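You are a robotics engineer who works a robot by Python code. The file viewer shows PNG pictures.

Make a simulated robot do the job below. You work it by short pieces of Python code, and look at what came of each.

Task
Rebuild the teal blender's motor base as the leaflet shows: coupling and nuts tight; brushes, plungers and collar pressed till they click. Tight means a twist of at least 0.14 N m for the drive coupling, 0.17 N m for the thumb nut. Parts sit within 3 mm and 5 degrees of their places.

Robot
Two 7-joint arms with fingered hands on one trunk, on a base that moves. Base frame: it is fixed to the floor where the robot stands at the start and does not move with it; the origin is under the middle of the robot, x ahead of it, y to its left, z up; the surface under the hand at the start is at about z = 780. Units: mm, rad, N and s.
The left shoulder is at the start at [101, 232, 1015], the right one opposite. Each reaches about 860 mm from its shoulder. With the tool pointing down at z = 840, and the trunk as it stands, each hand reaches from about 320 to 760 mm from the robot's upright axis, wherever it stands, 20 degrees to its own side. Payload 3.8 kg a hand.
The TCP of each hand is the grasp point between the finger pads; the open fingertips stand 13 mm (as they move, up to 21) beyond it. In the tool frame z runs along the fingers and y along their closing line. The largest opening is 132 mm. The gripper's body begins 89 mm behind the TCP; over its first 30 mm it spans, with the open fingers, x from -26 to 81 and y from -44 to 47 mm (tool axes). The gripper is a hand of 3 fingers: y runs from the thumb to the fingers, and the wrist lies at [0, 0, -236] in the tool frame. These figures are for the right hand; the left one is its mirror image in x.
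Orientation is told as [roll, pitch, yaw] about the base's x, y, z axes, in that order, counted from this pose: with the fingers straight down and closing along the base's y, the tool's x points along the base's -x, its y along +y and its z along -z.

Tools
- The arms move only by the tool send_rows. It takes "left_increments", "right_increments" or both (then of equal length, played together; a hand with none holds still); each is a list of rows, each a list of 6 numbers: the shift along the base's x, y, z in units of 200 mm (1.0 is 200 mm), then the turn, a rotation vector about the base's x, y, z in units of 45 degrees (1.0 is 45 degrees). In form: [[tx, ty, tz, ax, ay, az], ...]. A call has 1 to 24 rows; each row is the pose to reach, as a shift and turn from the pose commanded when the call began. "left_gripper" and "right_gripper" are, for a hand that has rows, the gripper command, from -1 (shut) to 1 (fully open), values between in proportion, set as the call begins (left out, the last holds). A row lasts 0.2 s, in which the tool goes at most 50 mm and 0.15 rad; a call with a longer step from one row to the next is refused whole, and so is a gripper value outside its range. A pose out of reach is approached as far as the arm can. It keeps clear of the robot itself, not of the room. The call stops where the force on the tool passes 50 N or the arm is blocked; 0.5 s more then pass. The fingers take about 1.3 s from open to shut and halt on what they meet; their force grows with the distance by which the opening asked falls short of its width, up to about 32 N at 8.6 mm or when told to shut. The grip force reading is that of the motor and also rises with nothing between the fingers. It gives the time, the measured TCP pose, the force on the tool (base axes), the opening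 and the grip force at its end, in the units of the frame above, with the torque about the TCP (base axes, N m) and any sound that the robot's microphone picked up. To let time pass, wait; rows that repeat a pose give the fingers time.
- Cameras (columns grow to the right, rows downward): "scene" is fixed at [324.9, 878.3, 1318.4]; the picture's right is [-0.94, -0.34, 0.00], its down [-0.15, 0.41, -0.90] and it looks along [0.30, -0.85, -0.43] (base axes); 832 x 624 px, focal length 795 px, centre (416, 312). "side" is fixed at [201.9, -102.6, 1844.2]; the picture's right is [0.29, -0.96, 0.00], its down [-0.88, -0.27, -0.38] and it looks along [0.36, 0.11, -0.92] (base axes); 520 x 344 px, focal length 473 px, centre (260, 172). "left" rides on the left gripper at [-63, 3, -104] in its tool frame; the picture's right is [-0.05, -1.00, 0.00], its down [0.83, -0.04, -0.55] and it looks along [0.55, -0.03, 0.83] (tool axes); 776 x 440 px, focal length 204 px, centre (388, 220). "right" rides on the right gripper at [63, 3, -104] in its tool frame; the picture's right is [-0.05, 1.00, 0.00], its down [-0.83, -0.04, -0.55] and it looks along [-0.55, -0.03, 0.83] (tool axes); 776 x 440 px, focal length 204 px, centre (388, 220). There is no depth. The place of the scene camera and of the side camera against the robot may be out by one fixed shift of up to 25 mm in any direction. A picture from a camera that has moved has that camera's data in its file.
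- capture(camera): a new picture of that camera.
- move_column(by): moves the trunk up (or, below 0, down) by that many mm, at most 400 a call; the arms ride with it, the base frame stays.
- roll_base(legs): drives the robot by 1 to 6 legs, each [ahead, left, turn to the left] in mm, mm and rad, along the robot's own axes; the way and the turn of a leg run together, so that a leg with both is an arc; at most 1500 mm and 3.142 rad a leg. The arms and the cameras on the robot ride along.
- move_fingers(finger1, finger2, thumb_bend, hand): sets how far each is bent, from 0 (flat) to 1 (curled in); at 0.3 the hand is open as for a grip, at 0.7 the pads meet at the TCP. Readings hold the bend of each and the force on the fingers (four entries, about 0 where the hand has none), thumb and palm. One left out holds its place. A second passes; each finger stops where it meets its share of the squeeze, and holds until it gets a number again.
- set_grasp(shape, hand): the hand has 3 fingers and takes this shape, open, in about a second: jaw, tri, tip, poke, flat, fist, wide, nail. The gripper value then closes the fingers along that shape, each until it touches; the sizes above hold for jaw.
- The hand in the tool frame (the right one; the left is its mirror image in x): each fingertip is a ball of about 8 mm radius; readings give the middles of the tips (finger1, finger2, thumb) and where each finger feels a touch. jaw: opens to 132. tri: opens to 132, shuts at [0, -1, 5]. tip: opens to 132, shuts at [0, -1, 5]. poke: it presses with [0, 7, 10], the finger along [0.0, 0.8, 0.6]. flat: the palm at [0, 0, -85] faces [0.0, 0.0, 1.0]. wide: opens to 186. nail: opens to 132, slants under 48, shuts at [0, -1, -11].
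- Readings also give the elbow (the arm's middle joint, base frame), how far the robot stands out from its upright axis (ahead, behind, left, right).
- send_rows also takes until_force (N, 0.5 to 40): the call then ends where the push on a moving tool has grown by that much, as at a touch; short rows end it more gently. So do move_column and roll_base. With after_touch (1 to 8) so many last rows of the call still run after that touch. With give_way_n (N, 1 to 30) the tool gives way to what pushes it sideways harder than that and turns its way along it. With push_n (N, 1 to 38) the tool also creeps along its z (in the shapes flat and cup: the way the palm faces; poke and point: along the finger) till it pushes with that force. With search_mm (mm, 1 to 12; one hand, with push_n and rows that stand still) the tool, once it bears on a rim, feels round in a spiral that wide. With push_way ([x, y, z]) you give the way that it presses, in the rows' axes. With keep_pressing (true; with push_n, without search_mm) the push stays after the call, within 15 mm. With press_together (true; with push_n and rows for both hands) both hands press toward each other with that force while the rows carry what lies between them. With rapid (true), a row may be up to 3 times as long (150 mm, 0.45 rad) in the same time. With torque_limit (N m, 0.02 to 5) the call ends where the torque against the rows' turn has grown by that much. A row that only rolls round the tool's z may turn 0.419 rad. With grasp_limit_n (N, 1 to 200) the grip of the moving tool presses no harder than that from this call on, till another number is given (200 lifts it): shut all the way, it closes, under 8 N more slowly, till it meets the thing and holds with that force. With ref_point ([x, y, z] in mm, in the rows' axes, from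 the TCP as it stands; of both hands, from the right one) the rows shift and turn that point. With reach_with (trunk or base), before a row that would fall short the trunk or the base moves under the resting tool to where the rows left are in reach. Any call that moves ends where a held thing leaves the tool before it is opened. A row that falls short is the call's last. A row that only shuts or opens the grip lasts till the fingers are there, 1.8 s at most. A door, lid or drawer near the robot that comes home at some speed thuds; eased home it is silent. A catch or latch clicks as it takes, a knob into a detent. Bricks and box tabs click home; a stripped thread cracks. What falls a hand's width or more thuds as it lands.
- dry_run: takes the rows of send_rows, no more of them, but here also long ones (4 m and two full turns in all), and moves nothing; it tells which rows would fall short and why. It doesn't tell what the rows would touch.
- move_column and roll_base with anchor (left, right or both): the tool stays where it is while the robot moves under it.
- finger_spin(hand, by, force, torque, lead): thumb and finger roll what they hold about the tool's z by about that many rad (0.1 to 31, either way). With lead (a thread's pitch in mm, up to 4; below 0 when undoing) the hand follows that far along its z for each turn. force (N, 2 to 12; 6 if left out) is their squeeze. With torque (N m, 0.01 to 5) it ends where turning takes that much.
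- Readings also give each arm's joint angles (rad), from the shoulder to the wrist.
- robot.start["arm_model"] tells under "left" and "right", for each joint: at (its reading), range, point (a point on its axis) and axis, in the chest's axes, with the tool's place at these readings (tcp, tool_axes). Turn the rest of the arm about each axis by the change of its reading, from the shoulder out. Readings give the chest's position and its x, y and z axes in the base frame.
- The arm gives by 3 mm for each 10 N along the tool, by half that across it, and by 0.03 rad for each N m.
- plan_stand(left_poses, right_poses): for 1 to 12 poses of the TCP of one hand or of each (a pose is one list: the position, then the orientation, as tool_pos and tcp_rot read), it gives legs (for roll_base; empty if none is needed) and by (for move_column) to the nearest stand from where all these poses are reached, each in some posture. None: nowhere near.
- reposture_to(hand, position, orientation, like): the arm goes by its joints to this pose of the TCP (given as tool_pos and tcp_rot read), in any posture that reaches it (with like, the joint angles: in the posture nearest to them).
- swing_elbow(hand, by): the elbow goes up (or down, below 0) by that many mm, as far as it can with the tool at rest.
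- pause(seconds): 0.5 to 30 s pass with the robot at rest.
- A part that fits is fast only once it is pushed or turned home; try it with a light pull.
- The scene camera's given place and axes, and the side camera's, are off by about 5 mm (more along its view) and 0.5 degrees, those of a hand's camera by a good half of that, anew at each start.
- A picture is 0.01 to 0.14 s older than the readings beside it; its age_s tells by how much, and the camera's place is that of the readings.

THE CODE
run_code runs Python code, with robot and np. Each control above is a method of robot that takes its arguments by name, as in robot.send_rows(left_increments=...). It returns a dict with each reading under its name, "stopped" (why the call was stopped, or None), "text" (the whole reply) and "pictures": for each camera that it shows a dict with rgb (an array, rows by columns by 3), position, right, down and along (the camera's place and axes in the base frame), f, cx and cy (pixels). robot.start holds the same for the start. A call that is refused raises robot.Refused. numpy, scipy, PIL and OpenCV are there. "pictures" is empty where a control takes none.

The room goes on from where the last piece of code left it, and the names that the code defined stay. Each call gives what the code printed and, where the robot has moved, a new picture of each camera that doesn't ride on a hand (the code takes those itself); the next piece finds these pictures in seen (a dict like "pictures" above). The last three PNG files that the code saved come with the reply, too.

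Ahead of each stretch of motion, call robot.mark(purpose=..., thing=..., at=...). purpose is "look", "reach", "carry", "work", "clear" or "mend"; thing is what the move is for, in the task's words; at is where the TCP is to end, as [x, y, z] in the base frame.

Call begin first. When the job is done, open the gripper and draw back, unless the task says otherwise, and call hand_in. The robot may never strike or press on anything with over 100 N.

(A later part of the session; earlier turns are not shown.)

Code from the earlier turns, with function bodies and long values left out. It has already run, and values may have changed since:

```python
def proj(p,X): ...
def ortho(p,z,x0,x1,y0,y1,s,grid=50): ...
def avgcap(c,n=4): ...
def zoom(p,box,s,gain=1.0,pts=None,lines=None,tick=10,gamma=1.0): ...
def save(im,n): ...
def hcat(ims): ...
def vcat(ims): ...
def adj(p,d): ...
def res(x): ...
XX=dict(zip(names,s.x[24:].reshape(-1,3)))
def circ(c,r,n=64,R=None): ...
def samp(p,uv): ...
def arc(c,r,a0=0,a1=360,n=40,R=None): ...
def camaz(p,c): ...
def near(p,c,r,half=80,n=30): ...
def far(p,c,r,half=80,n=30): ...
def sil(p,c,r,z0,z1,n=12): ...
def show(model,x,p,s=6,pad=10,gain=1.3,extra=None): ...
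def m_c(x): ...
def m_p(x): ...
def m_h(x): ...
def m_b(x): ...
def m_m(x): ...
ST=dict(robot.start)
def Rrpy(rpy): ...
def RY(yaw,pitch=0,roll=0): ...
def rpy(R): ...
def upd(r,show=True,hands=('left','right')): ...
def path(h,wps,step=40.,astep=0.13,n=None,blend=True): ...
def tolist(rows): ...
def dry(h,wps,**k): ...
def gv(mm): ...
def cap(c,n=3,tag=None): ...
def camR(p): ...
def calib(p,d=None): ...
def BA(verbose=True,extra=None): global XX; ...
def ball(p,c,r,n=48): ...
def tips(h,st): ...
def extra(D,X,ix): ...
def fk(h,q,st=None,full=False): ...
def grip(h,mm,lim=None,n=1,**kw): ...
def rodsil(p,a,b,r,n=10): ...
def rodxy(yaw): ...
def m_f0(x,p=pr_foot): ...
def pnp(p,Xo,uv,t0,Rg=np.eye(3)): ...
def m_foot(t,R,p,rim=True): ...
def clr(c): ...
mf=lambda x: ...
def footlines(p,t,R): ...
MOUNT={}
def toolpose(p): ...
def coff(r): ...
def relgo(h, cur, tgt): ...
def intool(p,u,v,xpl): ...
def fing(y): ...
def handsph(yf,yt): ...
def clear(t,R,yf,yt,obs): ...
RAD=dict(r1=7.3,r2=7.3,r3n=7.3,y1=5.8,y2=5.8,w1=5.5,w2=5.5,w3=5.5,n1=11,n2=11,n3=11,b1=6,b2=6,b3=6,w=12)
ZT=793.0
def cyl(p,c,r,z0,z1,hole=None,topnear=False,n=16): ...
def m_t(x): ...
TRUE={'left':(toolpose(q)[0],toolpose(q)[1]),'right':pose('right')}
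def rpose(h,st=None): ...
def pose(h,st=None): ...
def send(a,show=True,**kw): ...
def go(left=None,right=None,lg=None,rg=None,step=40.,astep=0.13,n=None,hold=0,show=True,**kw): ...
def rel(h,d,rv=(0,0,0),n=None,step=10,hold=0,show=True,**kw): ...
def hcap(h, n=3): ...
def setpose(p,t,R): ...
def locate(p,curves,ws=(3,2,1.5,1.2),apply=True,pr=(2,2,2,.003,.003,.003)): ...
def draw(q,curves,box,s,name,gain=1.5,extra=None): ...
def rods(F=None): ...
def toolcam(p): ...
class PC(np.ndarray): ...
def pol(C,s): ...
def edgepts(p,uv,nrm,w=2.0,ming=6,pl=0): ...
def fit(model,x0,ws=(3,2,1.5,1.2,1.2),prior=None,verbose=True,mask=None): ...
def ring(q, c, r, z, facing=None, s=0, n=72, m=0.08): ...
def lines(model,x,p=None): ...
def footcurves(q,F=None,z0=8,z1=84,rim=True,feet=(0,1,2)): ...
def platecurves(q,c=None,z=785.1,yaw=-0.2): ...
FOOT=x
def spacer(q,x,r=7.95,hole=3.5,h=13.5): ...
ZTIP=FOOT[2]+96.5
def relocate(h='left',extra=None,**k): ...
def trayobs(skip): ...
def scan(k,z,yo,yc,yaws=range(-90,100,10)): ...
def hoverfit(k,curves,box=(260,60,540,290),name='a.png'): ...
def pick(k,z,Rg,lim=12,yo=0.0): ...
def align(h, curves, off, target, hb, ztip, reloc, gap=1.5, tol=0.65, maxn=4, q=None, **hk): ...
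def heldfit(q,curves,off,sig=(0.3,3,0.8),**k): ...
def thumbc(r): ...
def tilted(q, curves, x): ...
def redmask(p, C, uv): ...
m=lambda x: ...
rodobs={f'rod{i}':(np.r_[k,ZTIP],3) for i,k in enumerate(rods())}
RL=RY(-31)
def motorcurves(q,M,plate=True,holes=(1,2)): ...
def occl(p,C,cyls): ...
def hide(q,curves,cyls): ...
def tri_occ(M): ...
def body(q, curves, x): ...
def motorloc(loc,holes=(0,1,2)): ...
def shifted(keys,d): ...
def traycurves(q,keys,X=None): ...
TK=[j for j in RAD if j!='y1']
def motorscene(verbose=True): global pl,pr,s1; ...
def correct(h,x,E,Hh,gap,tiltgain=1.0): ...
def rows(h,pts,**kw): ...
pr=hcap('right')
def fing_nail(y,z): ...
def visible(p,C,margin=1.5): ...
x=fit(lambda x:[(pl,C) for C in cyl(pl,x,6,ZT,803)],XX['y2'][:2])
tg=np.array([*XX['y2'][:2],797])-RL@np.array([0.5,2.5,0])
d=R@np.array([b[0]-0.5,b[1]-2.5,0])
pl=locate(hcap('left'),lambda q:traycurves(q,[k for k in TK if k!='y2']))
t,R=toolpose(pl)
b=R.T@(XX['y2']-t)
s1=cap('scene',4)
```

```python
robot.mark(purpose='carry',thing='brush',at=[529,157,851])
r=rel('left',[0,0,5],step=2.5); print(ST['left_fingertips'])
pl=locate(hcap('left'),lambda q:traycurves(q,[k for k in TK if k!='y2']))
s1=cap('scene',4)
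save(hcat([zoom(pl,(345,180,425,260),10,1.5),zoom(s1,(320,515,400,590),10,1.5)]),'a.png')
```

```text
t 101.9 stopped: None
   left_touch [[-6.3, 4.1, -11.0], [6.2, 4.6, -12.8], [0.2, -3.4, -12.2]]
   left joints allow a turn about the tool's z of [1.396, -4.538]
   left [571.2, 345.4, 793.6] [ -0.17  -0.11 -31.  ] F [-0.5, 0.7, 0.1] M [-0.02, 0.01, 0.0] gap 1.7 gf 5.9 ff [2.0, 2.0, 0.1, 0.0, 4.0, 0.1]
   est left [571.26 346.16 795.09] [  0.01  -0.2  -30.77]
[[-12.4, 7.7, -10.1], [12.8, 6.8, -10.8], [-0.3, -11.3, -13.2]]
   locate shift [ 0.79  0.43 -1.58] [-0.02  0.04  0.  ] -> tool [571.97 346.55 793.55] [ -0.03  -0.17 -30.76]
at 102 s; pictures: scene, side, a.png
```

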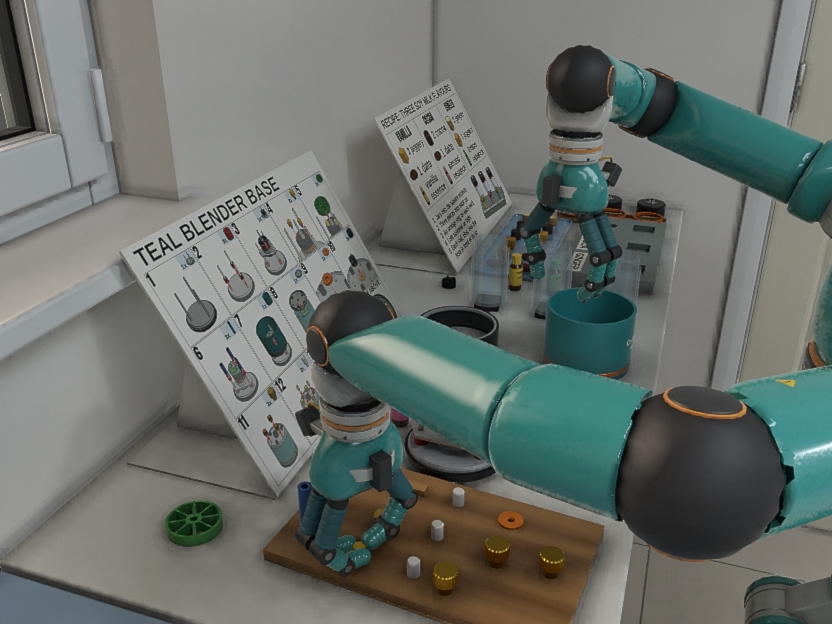

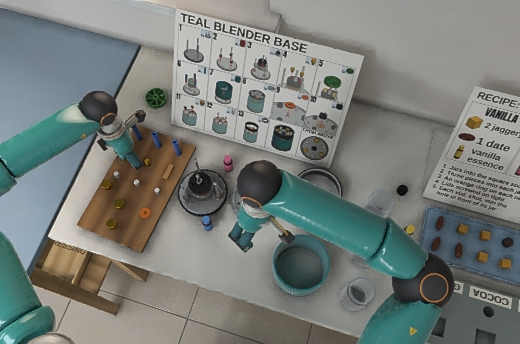

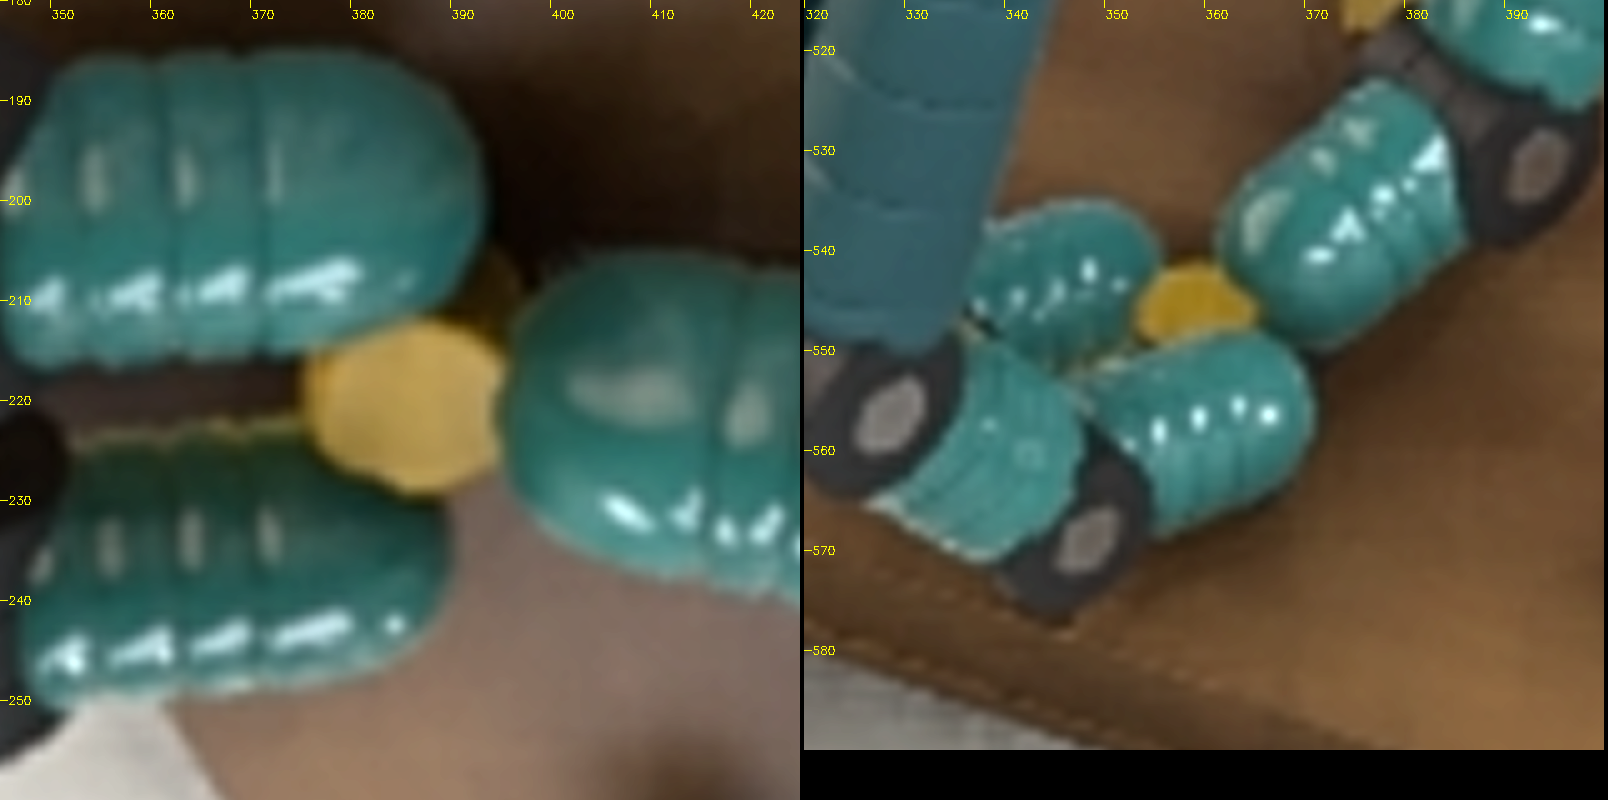

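```python
def fing_nail(y,z):
    K=np.array([(y,z,8),(y+20,z-7.5,9.3),(y+35.5,z-36,11.3),(34,-92,12)]); t=np.linspace(0,3,31)
    return np.stack([np.interp(t,range(4),K[:,k]) for k in range(3)],-1)
def handsph(yf,yt,nail=False):
    F=fing_nail(yf,-11) if nail else fing(yf);T=fing_nail(yt,-13) if nail else fing(yt)
    return np.vstack([np.c_[np.full(len(F),s),F] for s in(12,-12)]+[np.c_[np.zeros(len(T)),-T[:,0],T[:,1:]]])
def clear(t,R,yf,yt,obs,nail=False):
    Sx=handsph(yf,yt,nail); W=Sx[:,:3]@R.T+t; out={}
    for k,(c,r) in obs.items():
        dh=np.linalg.norm(W[:,:2]-c[:2],axis=1)-r; dv=W[:,2]-c[2]
        d=np.where((dh>0)&(dv>0),np.hypot(dh,dv),np.maximum(dh,dv))-Sx[:,3]; out[k]=round(float(d.min()),1)
    return dict(sorted(out.items(),key=lambda kv:kv[1])[:3])
ZC=853.2; c=FOOT[:2]
for az in (116.9,-63.1):
    b=c+18.15*np.array([np.cos(np.radians(az)),np.sin(np.radians(az))])
    ob=dict(rodobs,sh=(np.r_[c,ZC+12],6.3),shaft=(np.r_[c,ZC+44],3),ob=(np.r_[2*c-b,ZC+10],6))
    print('brush',az,b)
    for yaw in range(-180,180,4):
        Rg=RY(yaw); tg=np.r_[b,ZC-2.9]-Rg@np.array([0,2,0]); a=clear(tg,Rg,7.3,11.3,ob,True); a2=clear(tg,Rg,13,15,ob,True)
        if list(a.values())[0]>-1: print('   ',yaw,a,a2)
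r=rel('left',[0,0,40],step=8); print(ST['left_fingertips'])
pl=locate(hcap('left'),lambda q:traycurves(q,[k for k in TK if k!='y2']))
s1=cap('scene',4); u=proj(s1,TRUE['left'][0]+[0,0,5])
save(hcat([zoom(pl,(345,180,425,260),10,1.5),zoom(s1,(u[0]-40,u[1]-30,u[0]+40,u[1]+50),10,1.5)]),'a.png')
```

```text
brush 116.9 [530.08 158.6 ]
    -36 {'sh': -0.1, 'shaft': 3.2, 'rod1': 9.2} {'sh': 4.1, 'shaft': 7.4, 'rod0': 10.6}
    -32 {'sh': 0.8, 'shaft': 4.1, 'rod1': 8.3} {'sh': 3.0, 'shaft': 6.3, 'rod0': 12.6}
    -28 {'sh': 0.8, 'shaft': 4.1, 'rod1': 7.4} {'sh': 1.9, 'shaft': 5.2, 'rod1': 11.6}
    -24 {'sh': -0.1, 'shaft': 3.2, 'rod1': 6.6} {'sh': 0.8, 'shaft': 4.1, 'rod1': 10.5}
brush -63.1 [546.5  126.23]
    -104 {'sh': -0.5, 'shaft': 2.8, 'rod2': 6.2} {'sh': 0.3, 'shaft': 3.6, 'rod2': 9.9}
    -100 {'sh': 0.4, 'shaft': 3.7, 'rod2': 7.0} {'sh': 1.4, 'shaft': 4.7, 'rod2': 11.0}
    -96 {'sh': 1.2, 'shaft': 4.5, 'rod2': 7.9} {'sh': 2.5, 'shaft': 5.8, 'rod2': 12.2}
    -92 {'sh': 0.3, 'shaft': 3.6, 'rod2': 8.7} {'sh': 3.6, 'shaft': 6.9, 'rod0': 11.6}
    -88 {'sh': -0.6, 'shaft': 2.7, 'rod0': 8.7} {'sh': 4.6, 'shaft': 7.9, 'rod0': 9.4}
t 103.4 stopped: None
   left_touch [[-6.0, 3.7, -11.6], [5.7, 4.3, -11.8], [0.1, -4.1, -11.9]]
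   left joints allow a turn about the tool's z of [1.396, -4.538]
   left [569.2, 344.4, 835.0] [ -0.17  -0.11 -31.  ] F [0.4, -0.7, 0.5] M [-0.02, 0.04, -0.04] gap 1.7 gf 6.0 ff [1.9, 2.2, 0.1, 0.0, 4.0, 0.0]
   est left [571.79 346.4  833.64] [ -0.04  -0.17 -30.78]
[[-12.4, 7.7, -10.1], [12.8, 6.8, -10.8], [-0.3, -11.3, -13.2]]
   locate shift [ 2.59 -0.19 -0.43] [-0.16  1.14 -0.02] -> tool [572.29 345.94 834.26] [ -0.76   0.73 -30.8 ]
at 103 s; pictures: scene, side, a.png
```

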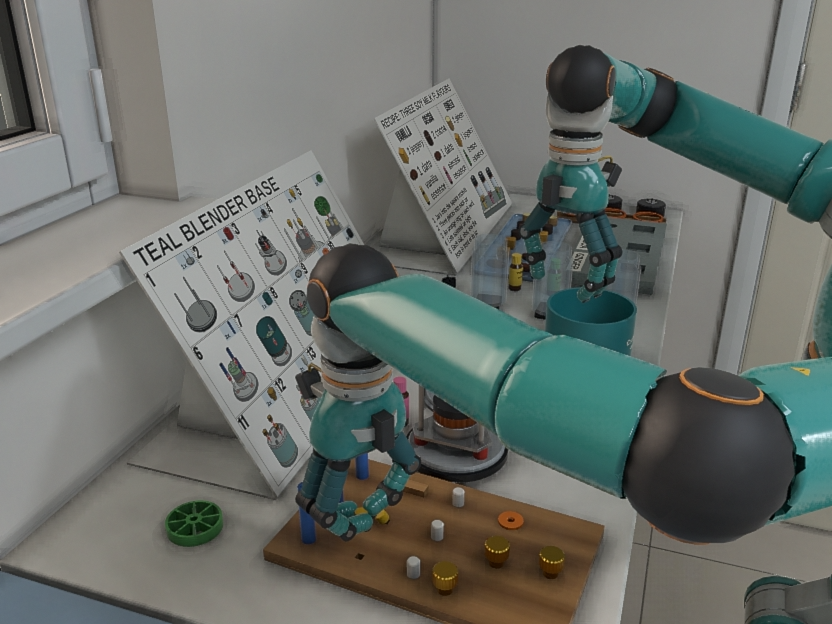

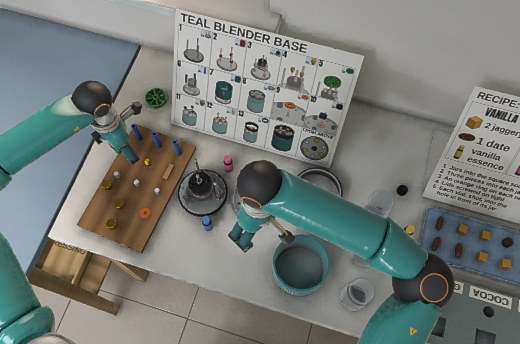

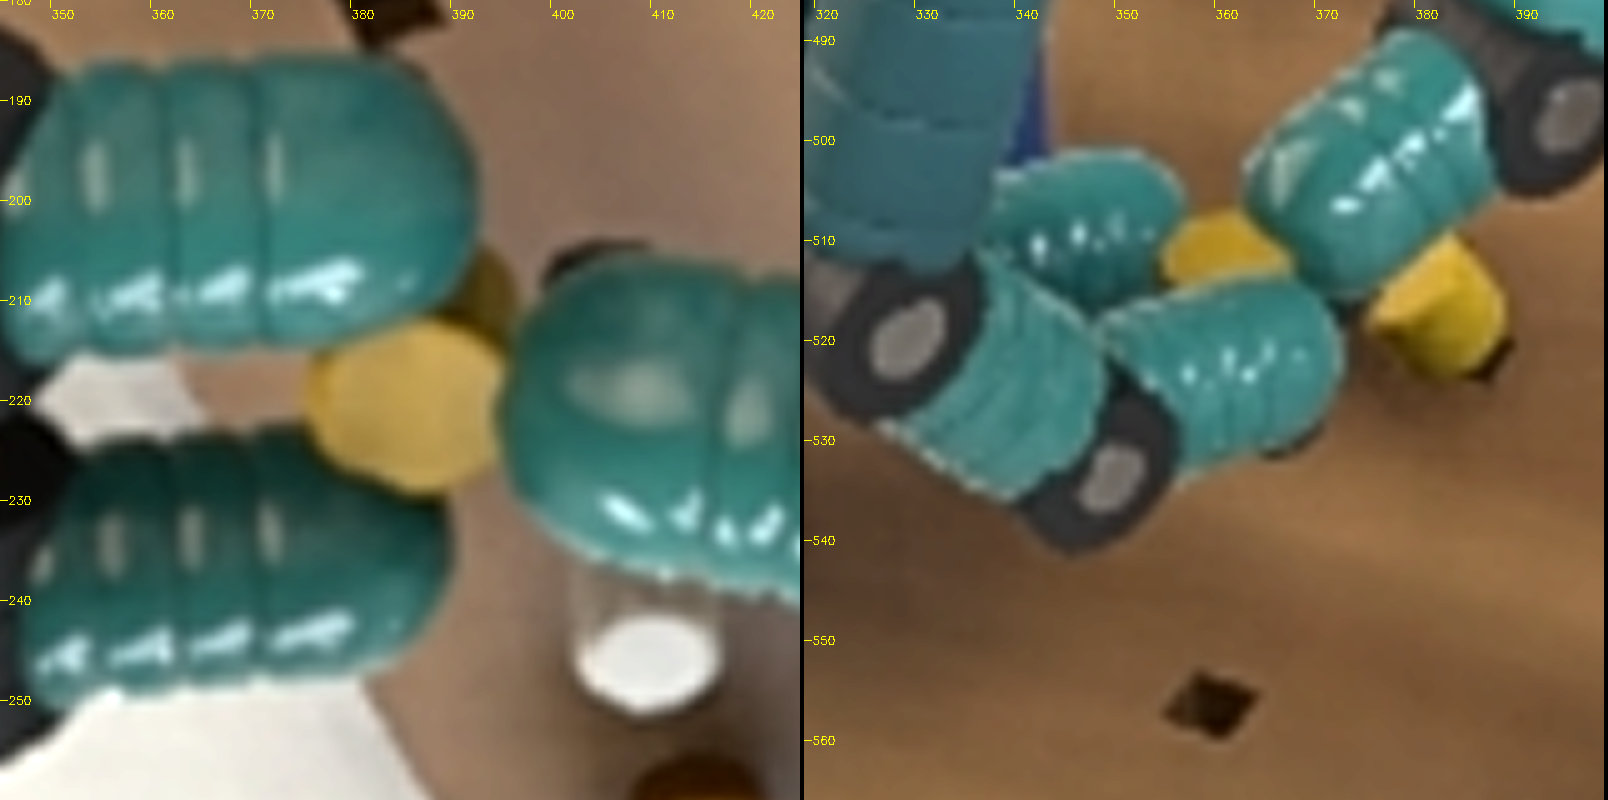

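```python
TRUE['left']=(np.array([571.0,345.6,834.3]),RY(-30.85,-0.15,-0.1))
del RAD['y2']; TK=[k for k in RAD if k!='y1']
def bhole(M,s): a=np.radians(M[3]+s*90); return M[:2]+18.15*np.array([np.cos(a),np.sin(a)])
MOT=np.array([538.6,142.5,853.2,27.0])
RL=RY(-30.5); boff=np.array([0.3,1.7,-12.9]); k=bhole(MOT,1); tg=np.r_[k,ZC+10+16]-RL@boff; t=TRUE['left'][0]
r=go(left=[(t+[0,-5,50],RL),([550,260,918],RL),([tg[0],tg[1]+6,918],RL),([tg[0],tg[1],900],RL)],step=30)
def asmocc(): return tri_occ(MOT)+[(MOT[:2],6.5,ZC,ZC+12),(MOT[:2],3.5,ZC,ZC+44)]
def motorfix(q,M=None,holes=(1,-1)):
    M=MOT if M is None else M; c=M[:2]; z=M[2]; oc=[(c,6.5,z+0.1,z+12),(c,3.5,z+0.1,z+44)]+[(k,3.5,z-30,ZTIP) for k in rods()]
    return hide(q,[ring(q,c,26.6,z,False,1)]+[ring(q,bhole(M,s),3.5,z,None,1,14) for s in holes],oc)+rodsil(q,[*c,z+15],[*c,z+32],2.93,8)
def asmcurves(q,holes=(1,-1)): return traycurves(q,TK)+hide(q,platecurves(q)+footcurves(q,z0=20,feet=()),asmocc())
pl=locate(hcap('left'),asmcurves); s1=cap('scene',4)
x=fit(lambda x:[(q,C) for q in(pl,) for C in motorfix(q,x)],MOT,prior=[1,1,0.3,1])
draw(pl,asmcurves(pl)+motorfix(pl,x),(280,40,540,270),5.5,'a.png',gain=1.3)
pr=locate(hcap('right'),lambda q:asmcurves(q),pr=(2,2,2,.005,.005,.005)); 
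save(hcat([draw(pr,motorfix(pr,x),(370,260,450,350),10,None,gain=1.3),draw(s1,motorfix(s1,x),(420,340,500,430),10,None)]),'b.png')
```

```text
t 106.0 stopped: None
   left_touch [[-6.1, 3.9, -11.4], [6.1, 4.3, -12.0], [-0.3, -5.0, -12.5]]
   left joints allow a turn about the tool's z of [1.92, -4.363]
   left [526.9, 156.3, 899.0] [ -0.11  -0.17 -30.88] F [-0.1, 0.5, -0.6] M [-0.02, 0.02, 0.0] gap 1.6 gf 6.1 ff [2.1, 2.1, 0.0, 0.0, 3.8, 0.0]
   est left [528.78 156.8  899.66] [ -0.04  -0.06 -30.63]
   locate shift [-0.48  0.15 -0.49] [-0.04 -0.04 -0.35] -> tool [528.54 157.21 899.12] [ -0.06  -0.11 -30.98]
fit [539.16 142.57 853.78  26.66] n 80 medres 0.15
   locate shift [-0.26 -0.21 -2.67] [ 0.1   0.16 -0.13] -> tool [454.83 -25.91 942.29] [ 0.21  0.01 61.86]
at 106 s; pictures: scene, side, a.png, b.png
```

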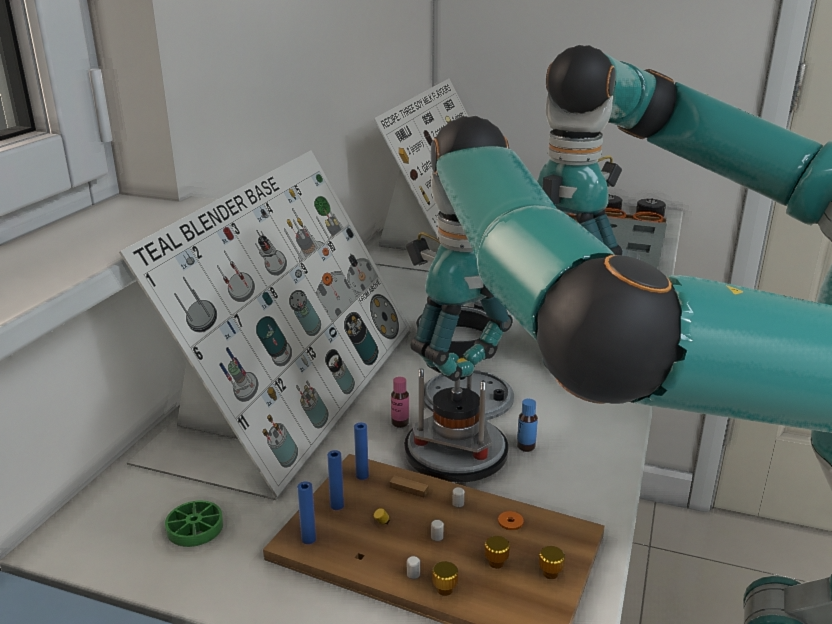

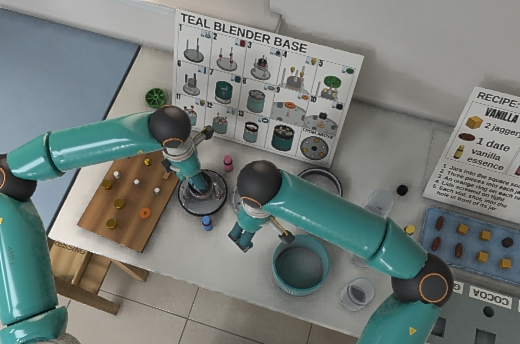

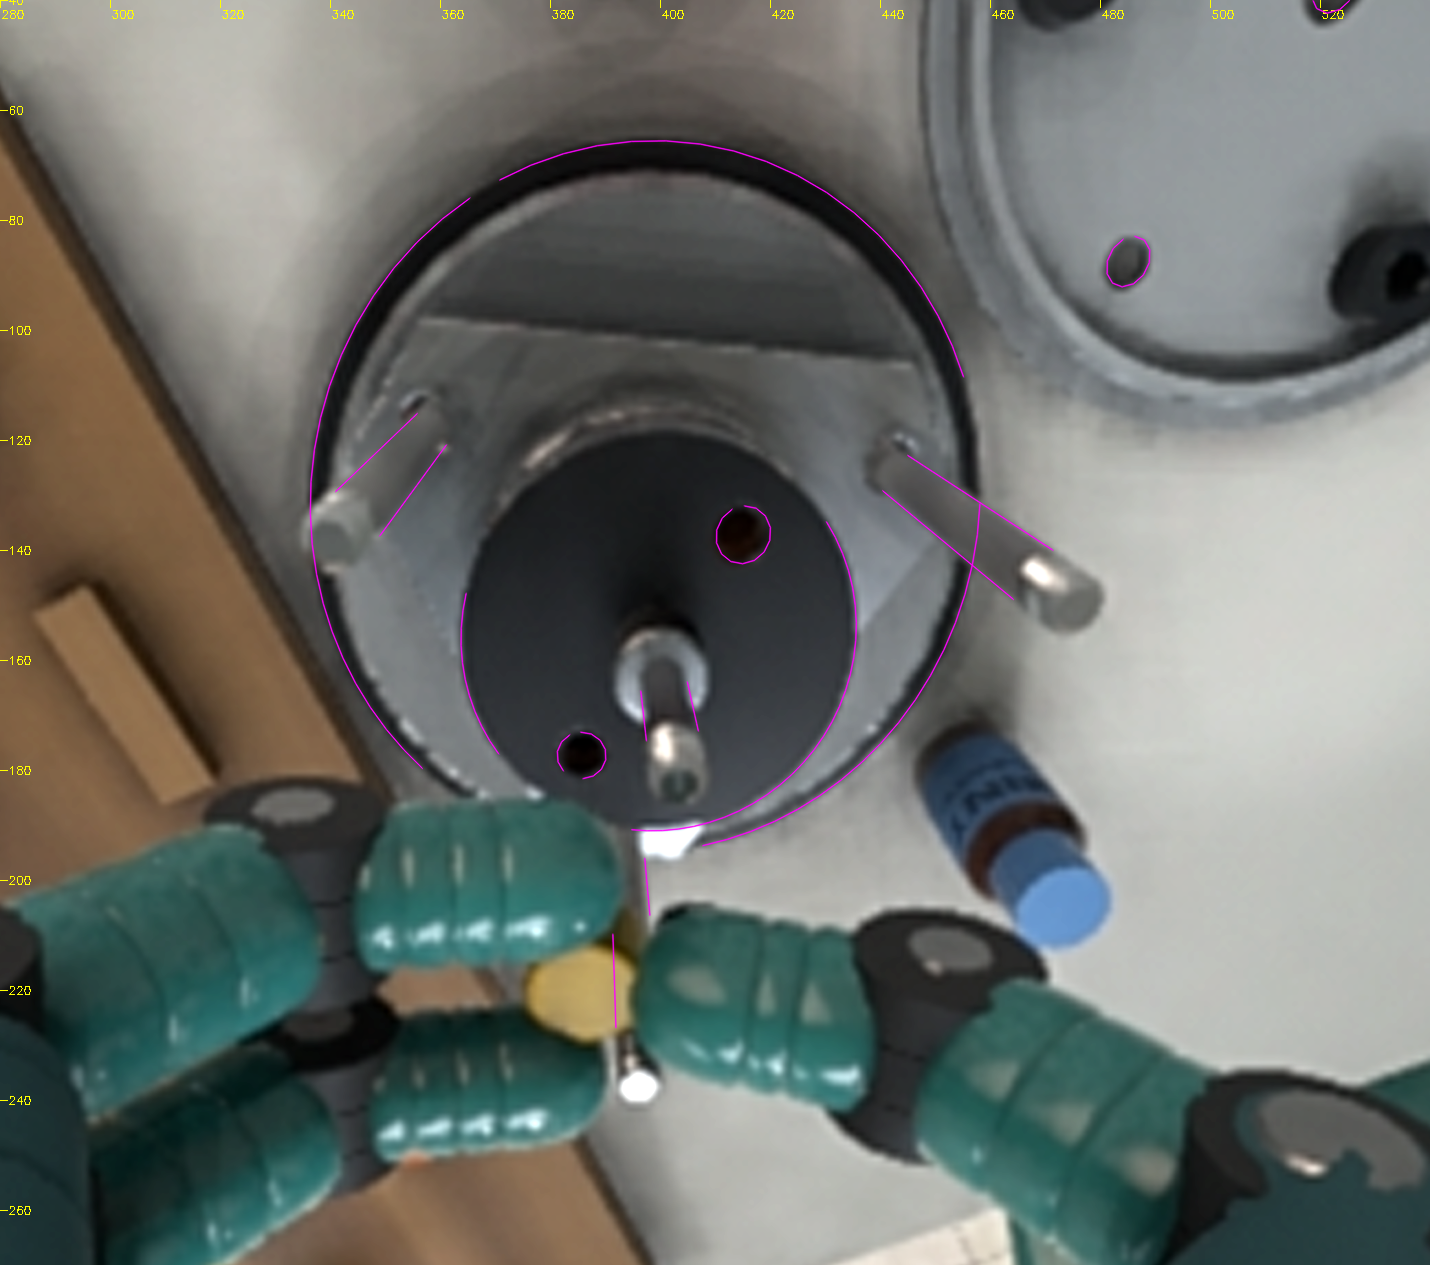

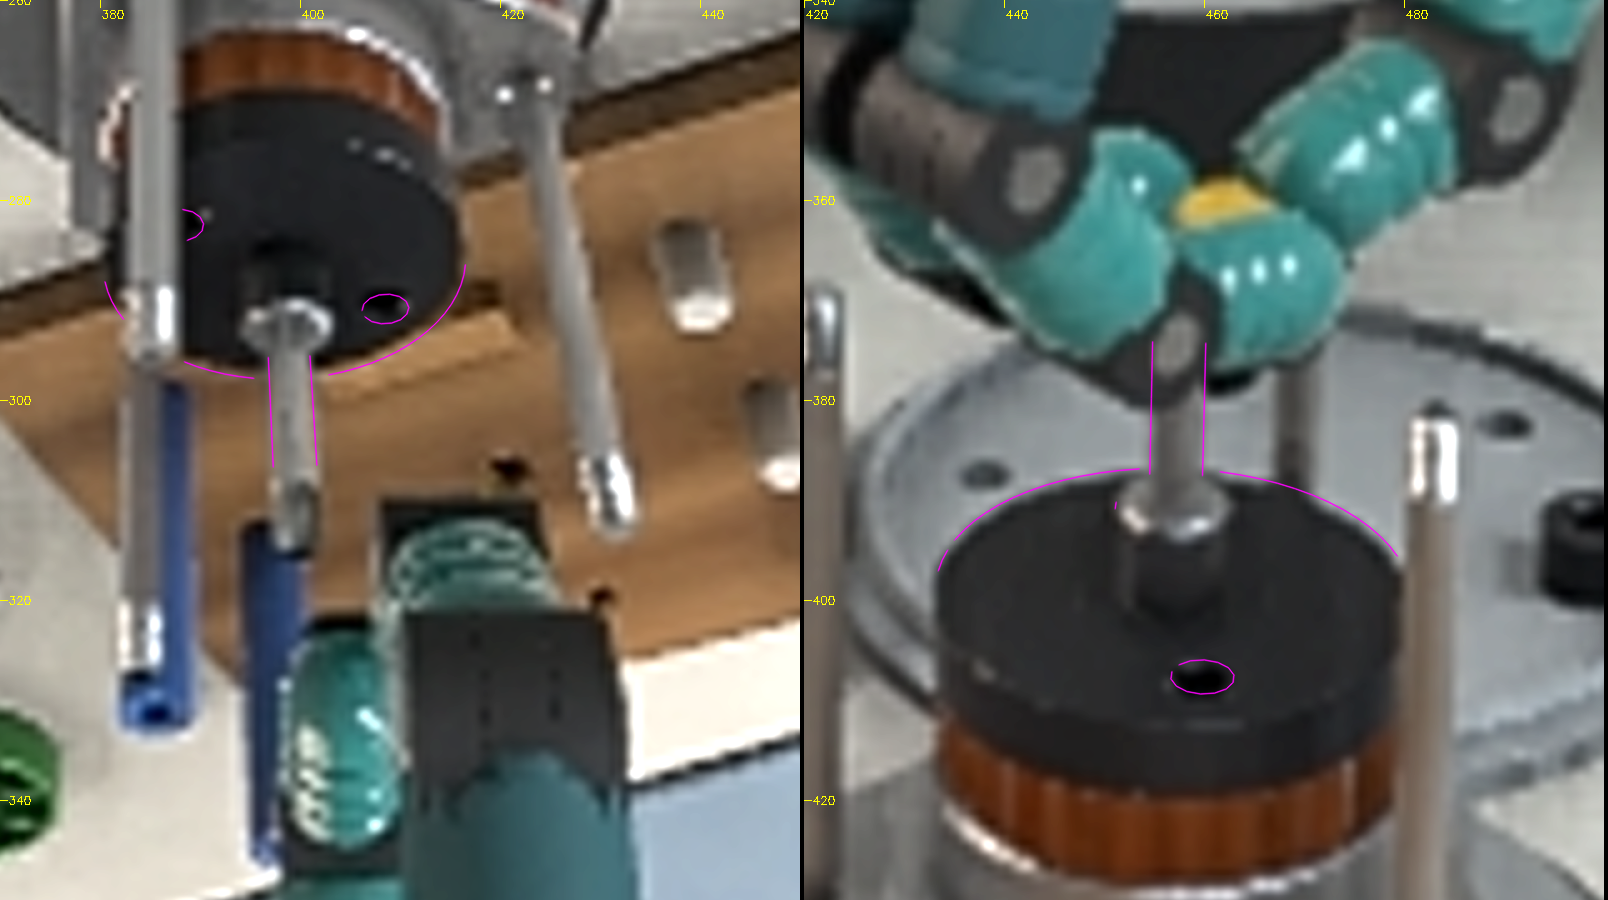

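```python
MOT=np.array([539.1,142.55,853.5,26.7]); ZC=MOT[2]
def brush(q,x):
    c=x[:2];z=x[2]; return [ring(q,c,5.9,z-0.5,False,0,36),ring(q,c,6,z-10,True,0,48)]
def yelmask(p,C,uv):
    o=np.array([[a,b] for a in(-1.2,0,1.2) for b in(-1.2,0,1.2)]); c=samp(p,uv[:,None,:]+o)
    return ((c[...,0]-c[...,2]).max(1)>20)
_vis=visible
def heldbrush(q,off):
    global visible
    visible=lambda p,C,margin=-0.7:_vis(p,C,margin)
    try: x,o=heldfit(q,brush,off,sig=(0.3,2,0.5),ws=(1.5,1.2,1,1),mask=yelmask); L=lines(lambda _:[(q,C) for C in brush(q,x)],None)
    finally: visible=_vis
    return x,o,L
xb,boff1,L=heldbrush(pl,boff); print(xb,bhole(MOT,1))
a=zoom(pl,(365,195,410,240),18,1.5,lines=L)
b=zoom(s1,(440,345,485,390),18,2.0,lines=[proj(s1,circ(xb,6))]+[proj(s1,circ(xb-[0,0,10+l],2.8)) for l in(8,)])
save(hcat([a,b]),'a.png'); print(proj(s1,xb-[0,0,18]))
```

```text
fit [  0.43   1.69 -13.24] n 17 medres 0.21
   in tool [  0.43   1.69 -13.24]
[529.02 158.91 912.36] [530.94 158.76]
[462.35 375.96]
at 106 s; pictures: a.png
```

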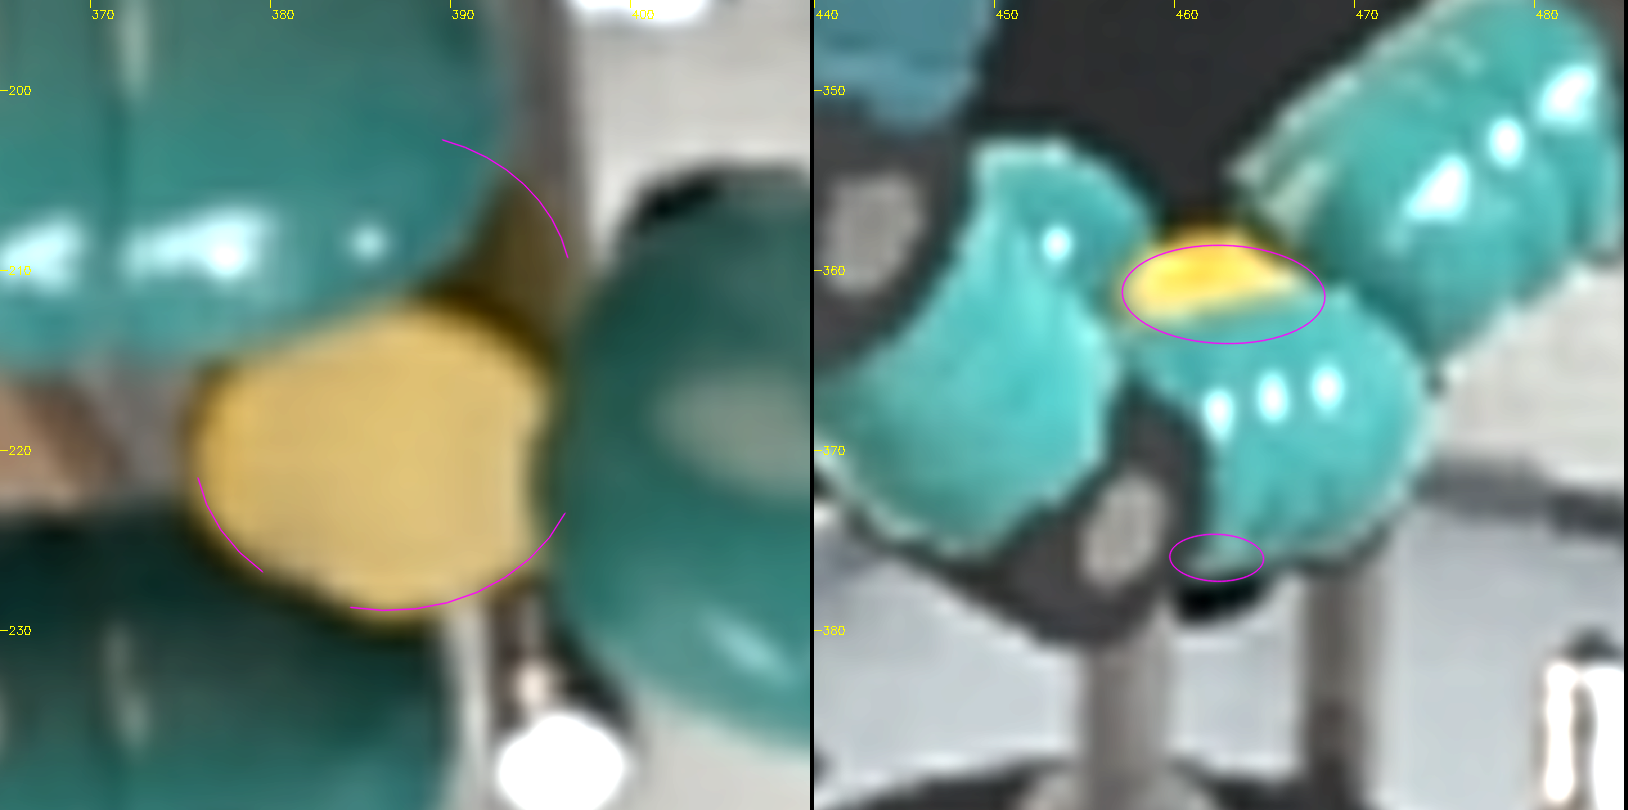

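```python
boff=np.array([0.4,1.8,-13.2]); k=bhole(MOT,1)
def rl_m(): 
    return locate(hcap('left'),lambda q:asmcurves(q)+motorfix(q,holes=HOLES))
HOLES=(-1,)
tg=np.r_[k,ZC+20.5+3]-RL@boff
r=go(left=[([tg[0],tg[1],893],RL),(tg,RL)],step=12)
def brushstate(name='a.png'):
    global pl,s1
    pl=rl_m(); xb,o,L=heldbrush(pl,boff); s1=cap('scene',4); e=k-xb[:2]; print('err',e,'head above cap',xb[2]-10-ZC)
    u=proj(s1,np.r_[k,ZC+8])
    a=draw(pl,motorfix(pl),(340,160,440,260),9,None,extra=L)
    b=zoom(s1,(u[0]-25,u[1]-28,u[0]+25,u[1]+22),18,2.2,lines=[(proj(s1,circ(np.r_[k,ZC],3.5)),(0,255,0)),proj(s1,circ(xb-[0,0,20.5],2.8))])
    save(hcat([a,b]),name); return xb,e
xb,e=brushstate()
```

```text
t 107.5 stopped: None
   left_touch [[-5.9, 3.8, -10.8], [5.6, 3.9, -12.6], [0.2, -4.2, -11.6]]
   left joints allow a turn about the tool's z of [1.92, -4.014]
   left [530.2, 156.5, 863.6] [ -0.11  -0.11 -30.42] F [-0.1, -0.7, 0.2] M [-0.03, -0.01, -0.04] gap 1.6 gf 6.3 ff [2.1, 2.3, 0.0, 0.1, 3.9, 0.0]
   est left [530.37 156.98 863.79] [ -0.01  -0.01 -30.5 ]
   locate shift [-0.02  0.95 -0.2 ] [-0.11 -0.1   0.  ] -> tool [530.54 157.73 863.44] [ -0.05  -0.15 -30.49]
fit [  0.41   1.81 -13.23] n 13 medres 0.22
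   in tool [  0.41   1.81 -13.23]
err [-0.14 -0.76] head above cap 13.162052349092392
at 107 s; pictures: scene, side, a.png
```

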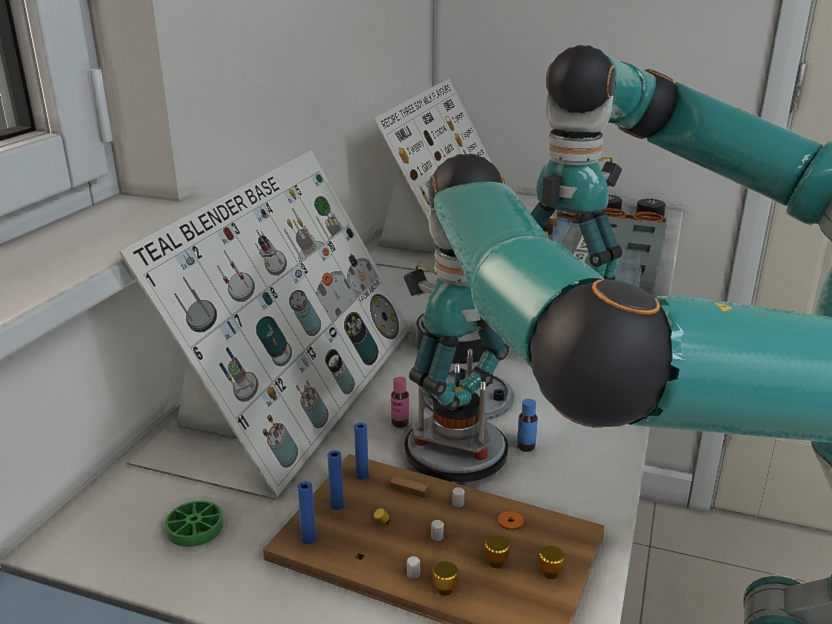

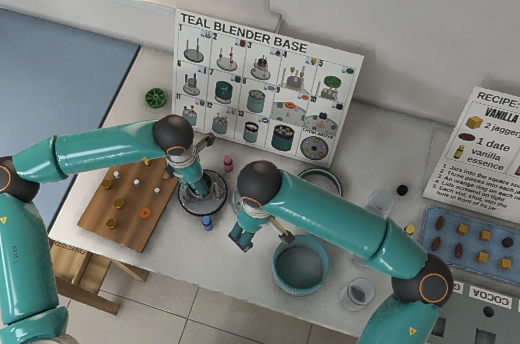

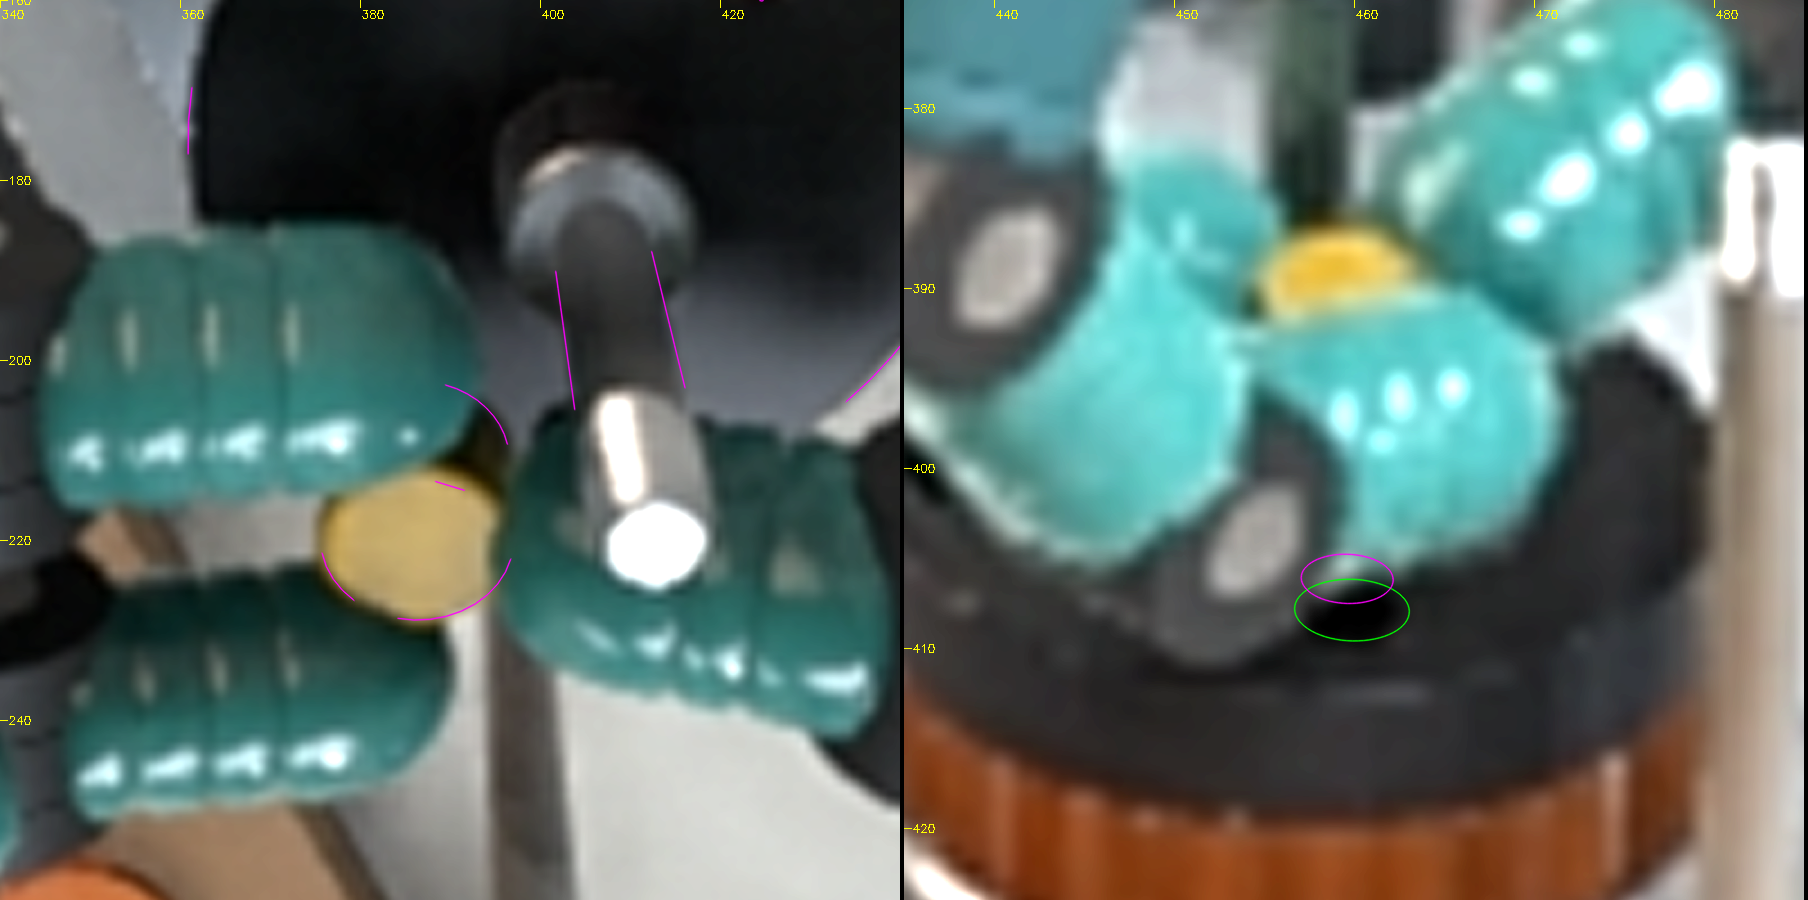

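```python
import inspect, time
xb,e=brushstate('a.png')
print(TRUE['left'][0], k, boff)
print(ST['left_fingertips'],ST['left_finger forces'],ST['left_finger_gap'])
s=cap('scene',3); h=cap('left',3)
from PIL import Image
Image.fromarray(s['rgb'].astype(np.uint8)).resize((1664,1248)).save('b.png')
Image.fromarray(h['rgb'].astype(np.uint8)).resize((1552,880)).save('c.png')
```

```text
locate shift [-0.01  0.01  0.03] [-0.01 -0.01 -0.  ] -> tool [530.54 157.73 863.47] [ -0.05  -0.16 -30.5 ]
fit [  0.4    1.81 -13.2 ] n 13 medres 0.22
   in tool [  0.4    1.81 -13.2 ]
err [-0.15 -0.76] head above cap 13.166670022496646
[530.54 157.73 863.47] [530.94 158.76] [  0.4   1.8 -13.2]
[[-12.4, 7.7, -10.1], [12.8, 6.8, -10.8], [-0.3, -11.3, -13.2]] [2.1, 2.3, 0.0, 0.1, 3.9, 0.0] 1.6
at 107 s; pictures: a.png, b.png, c.png
```

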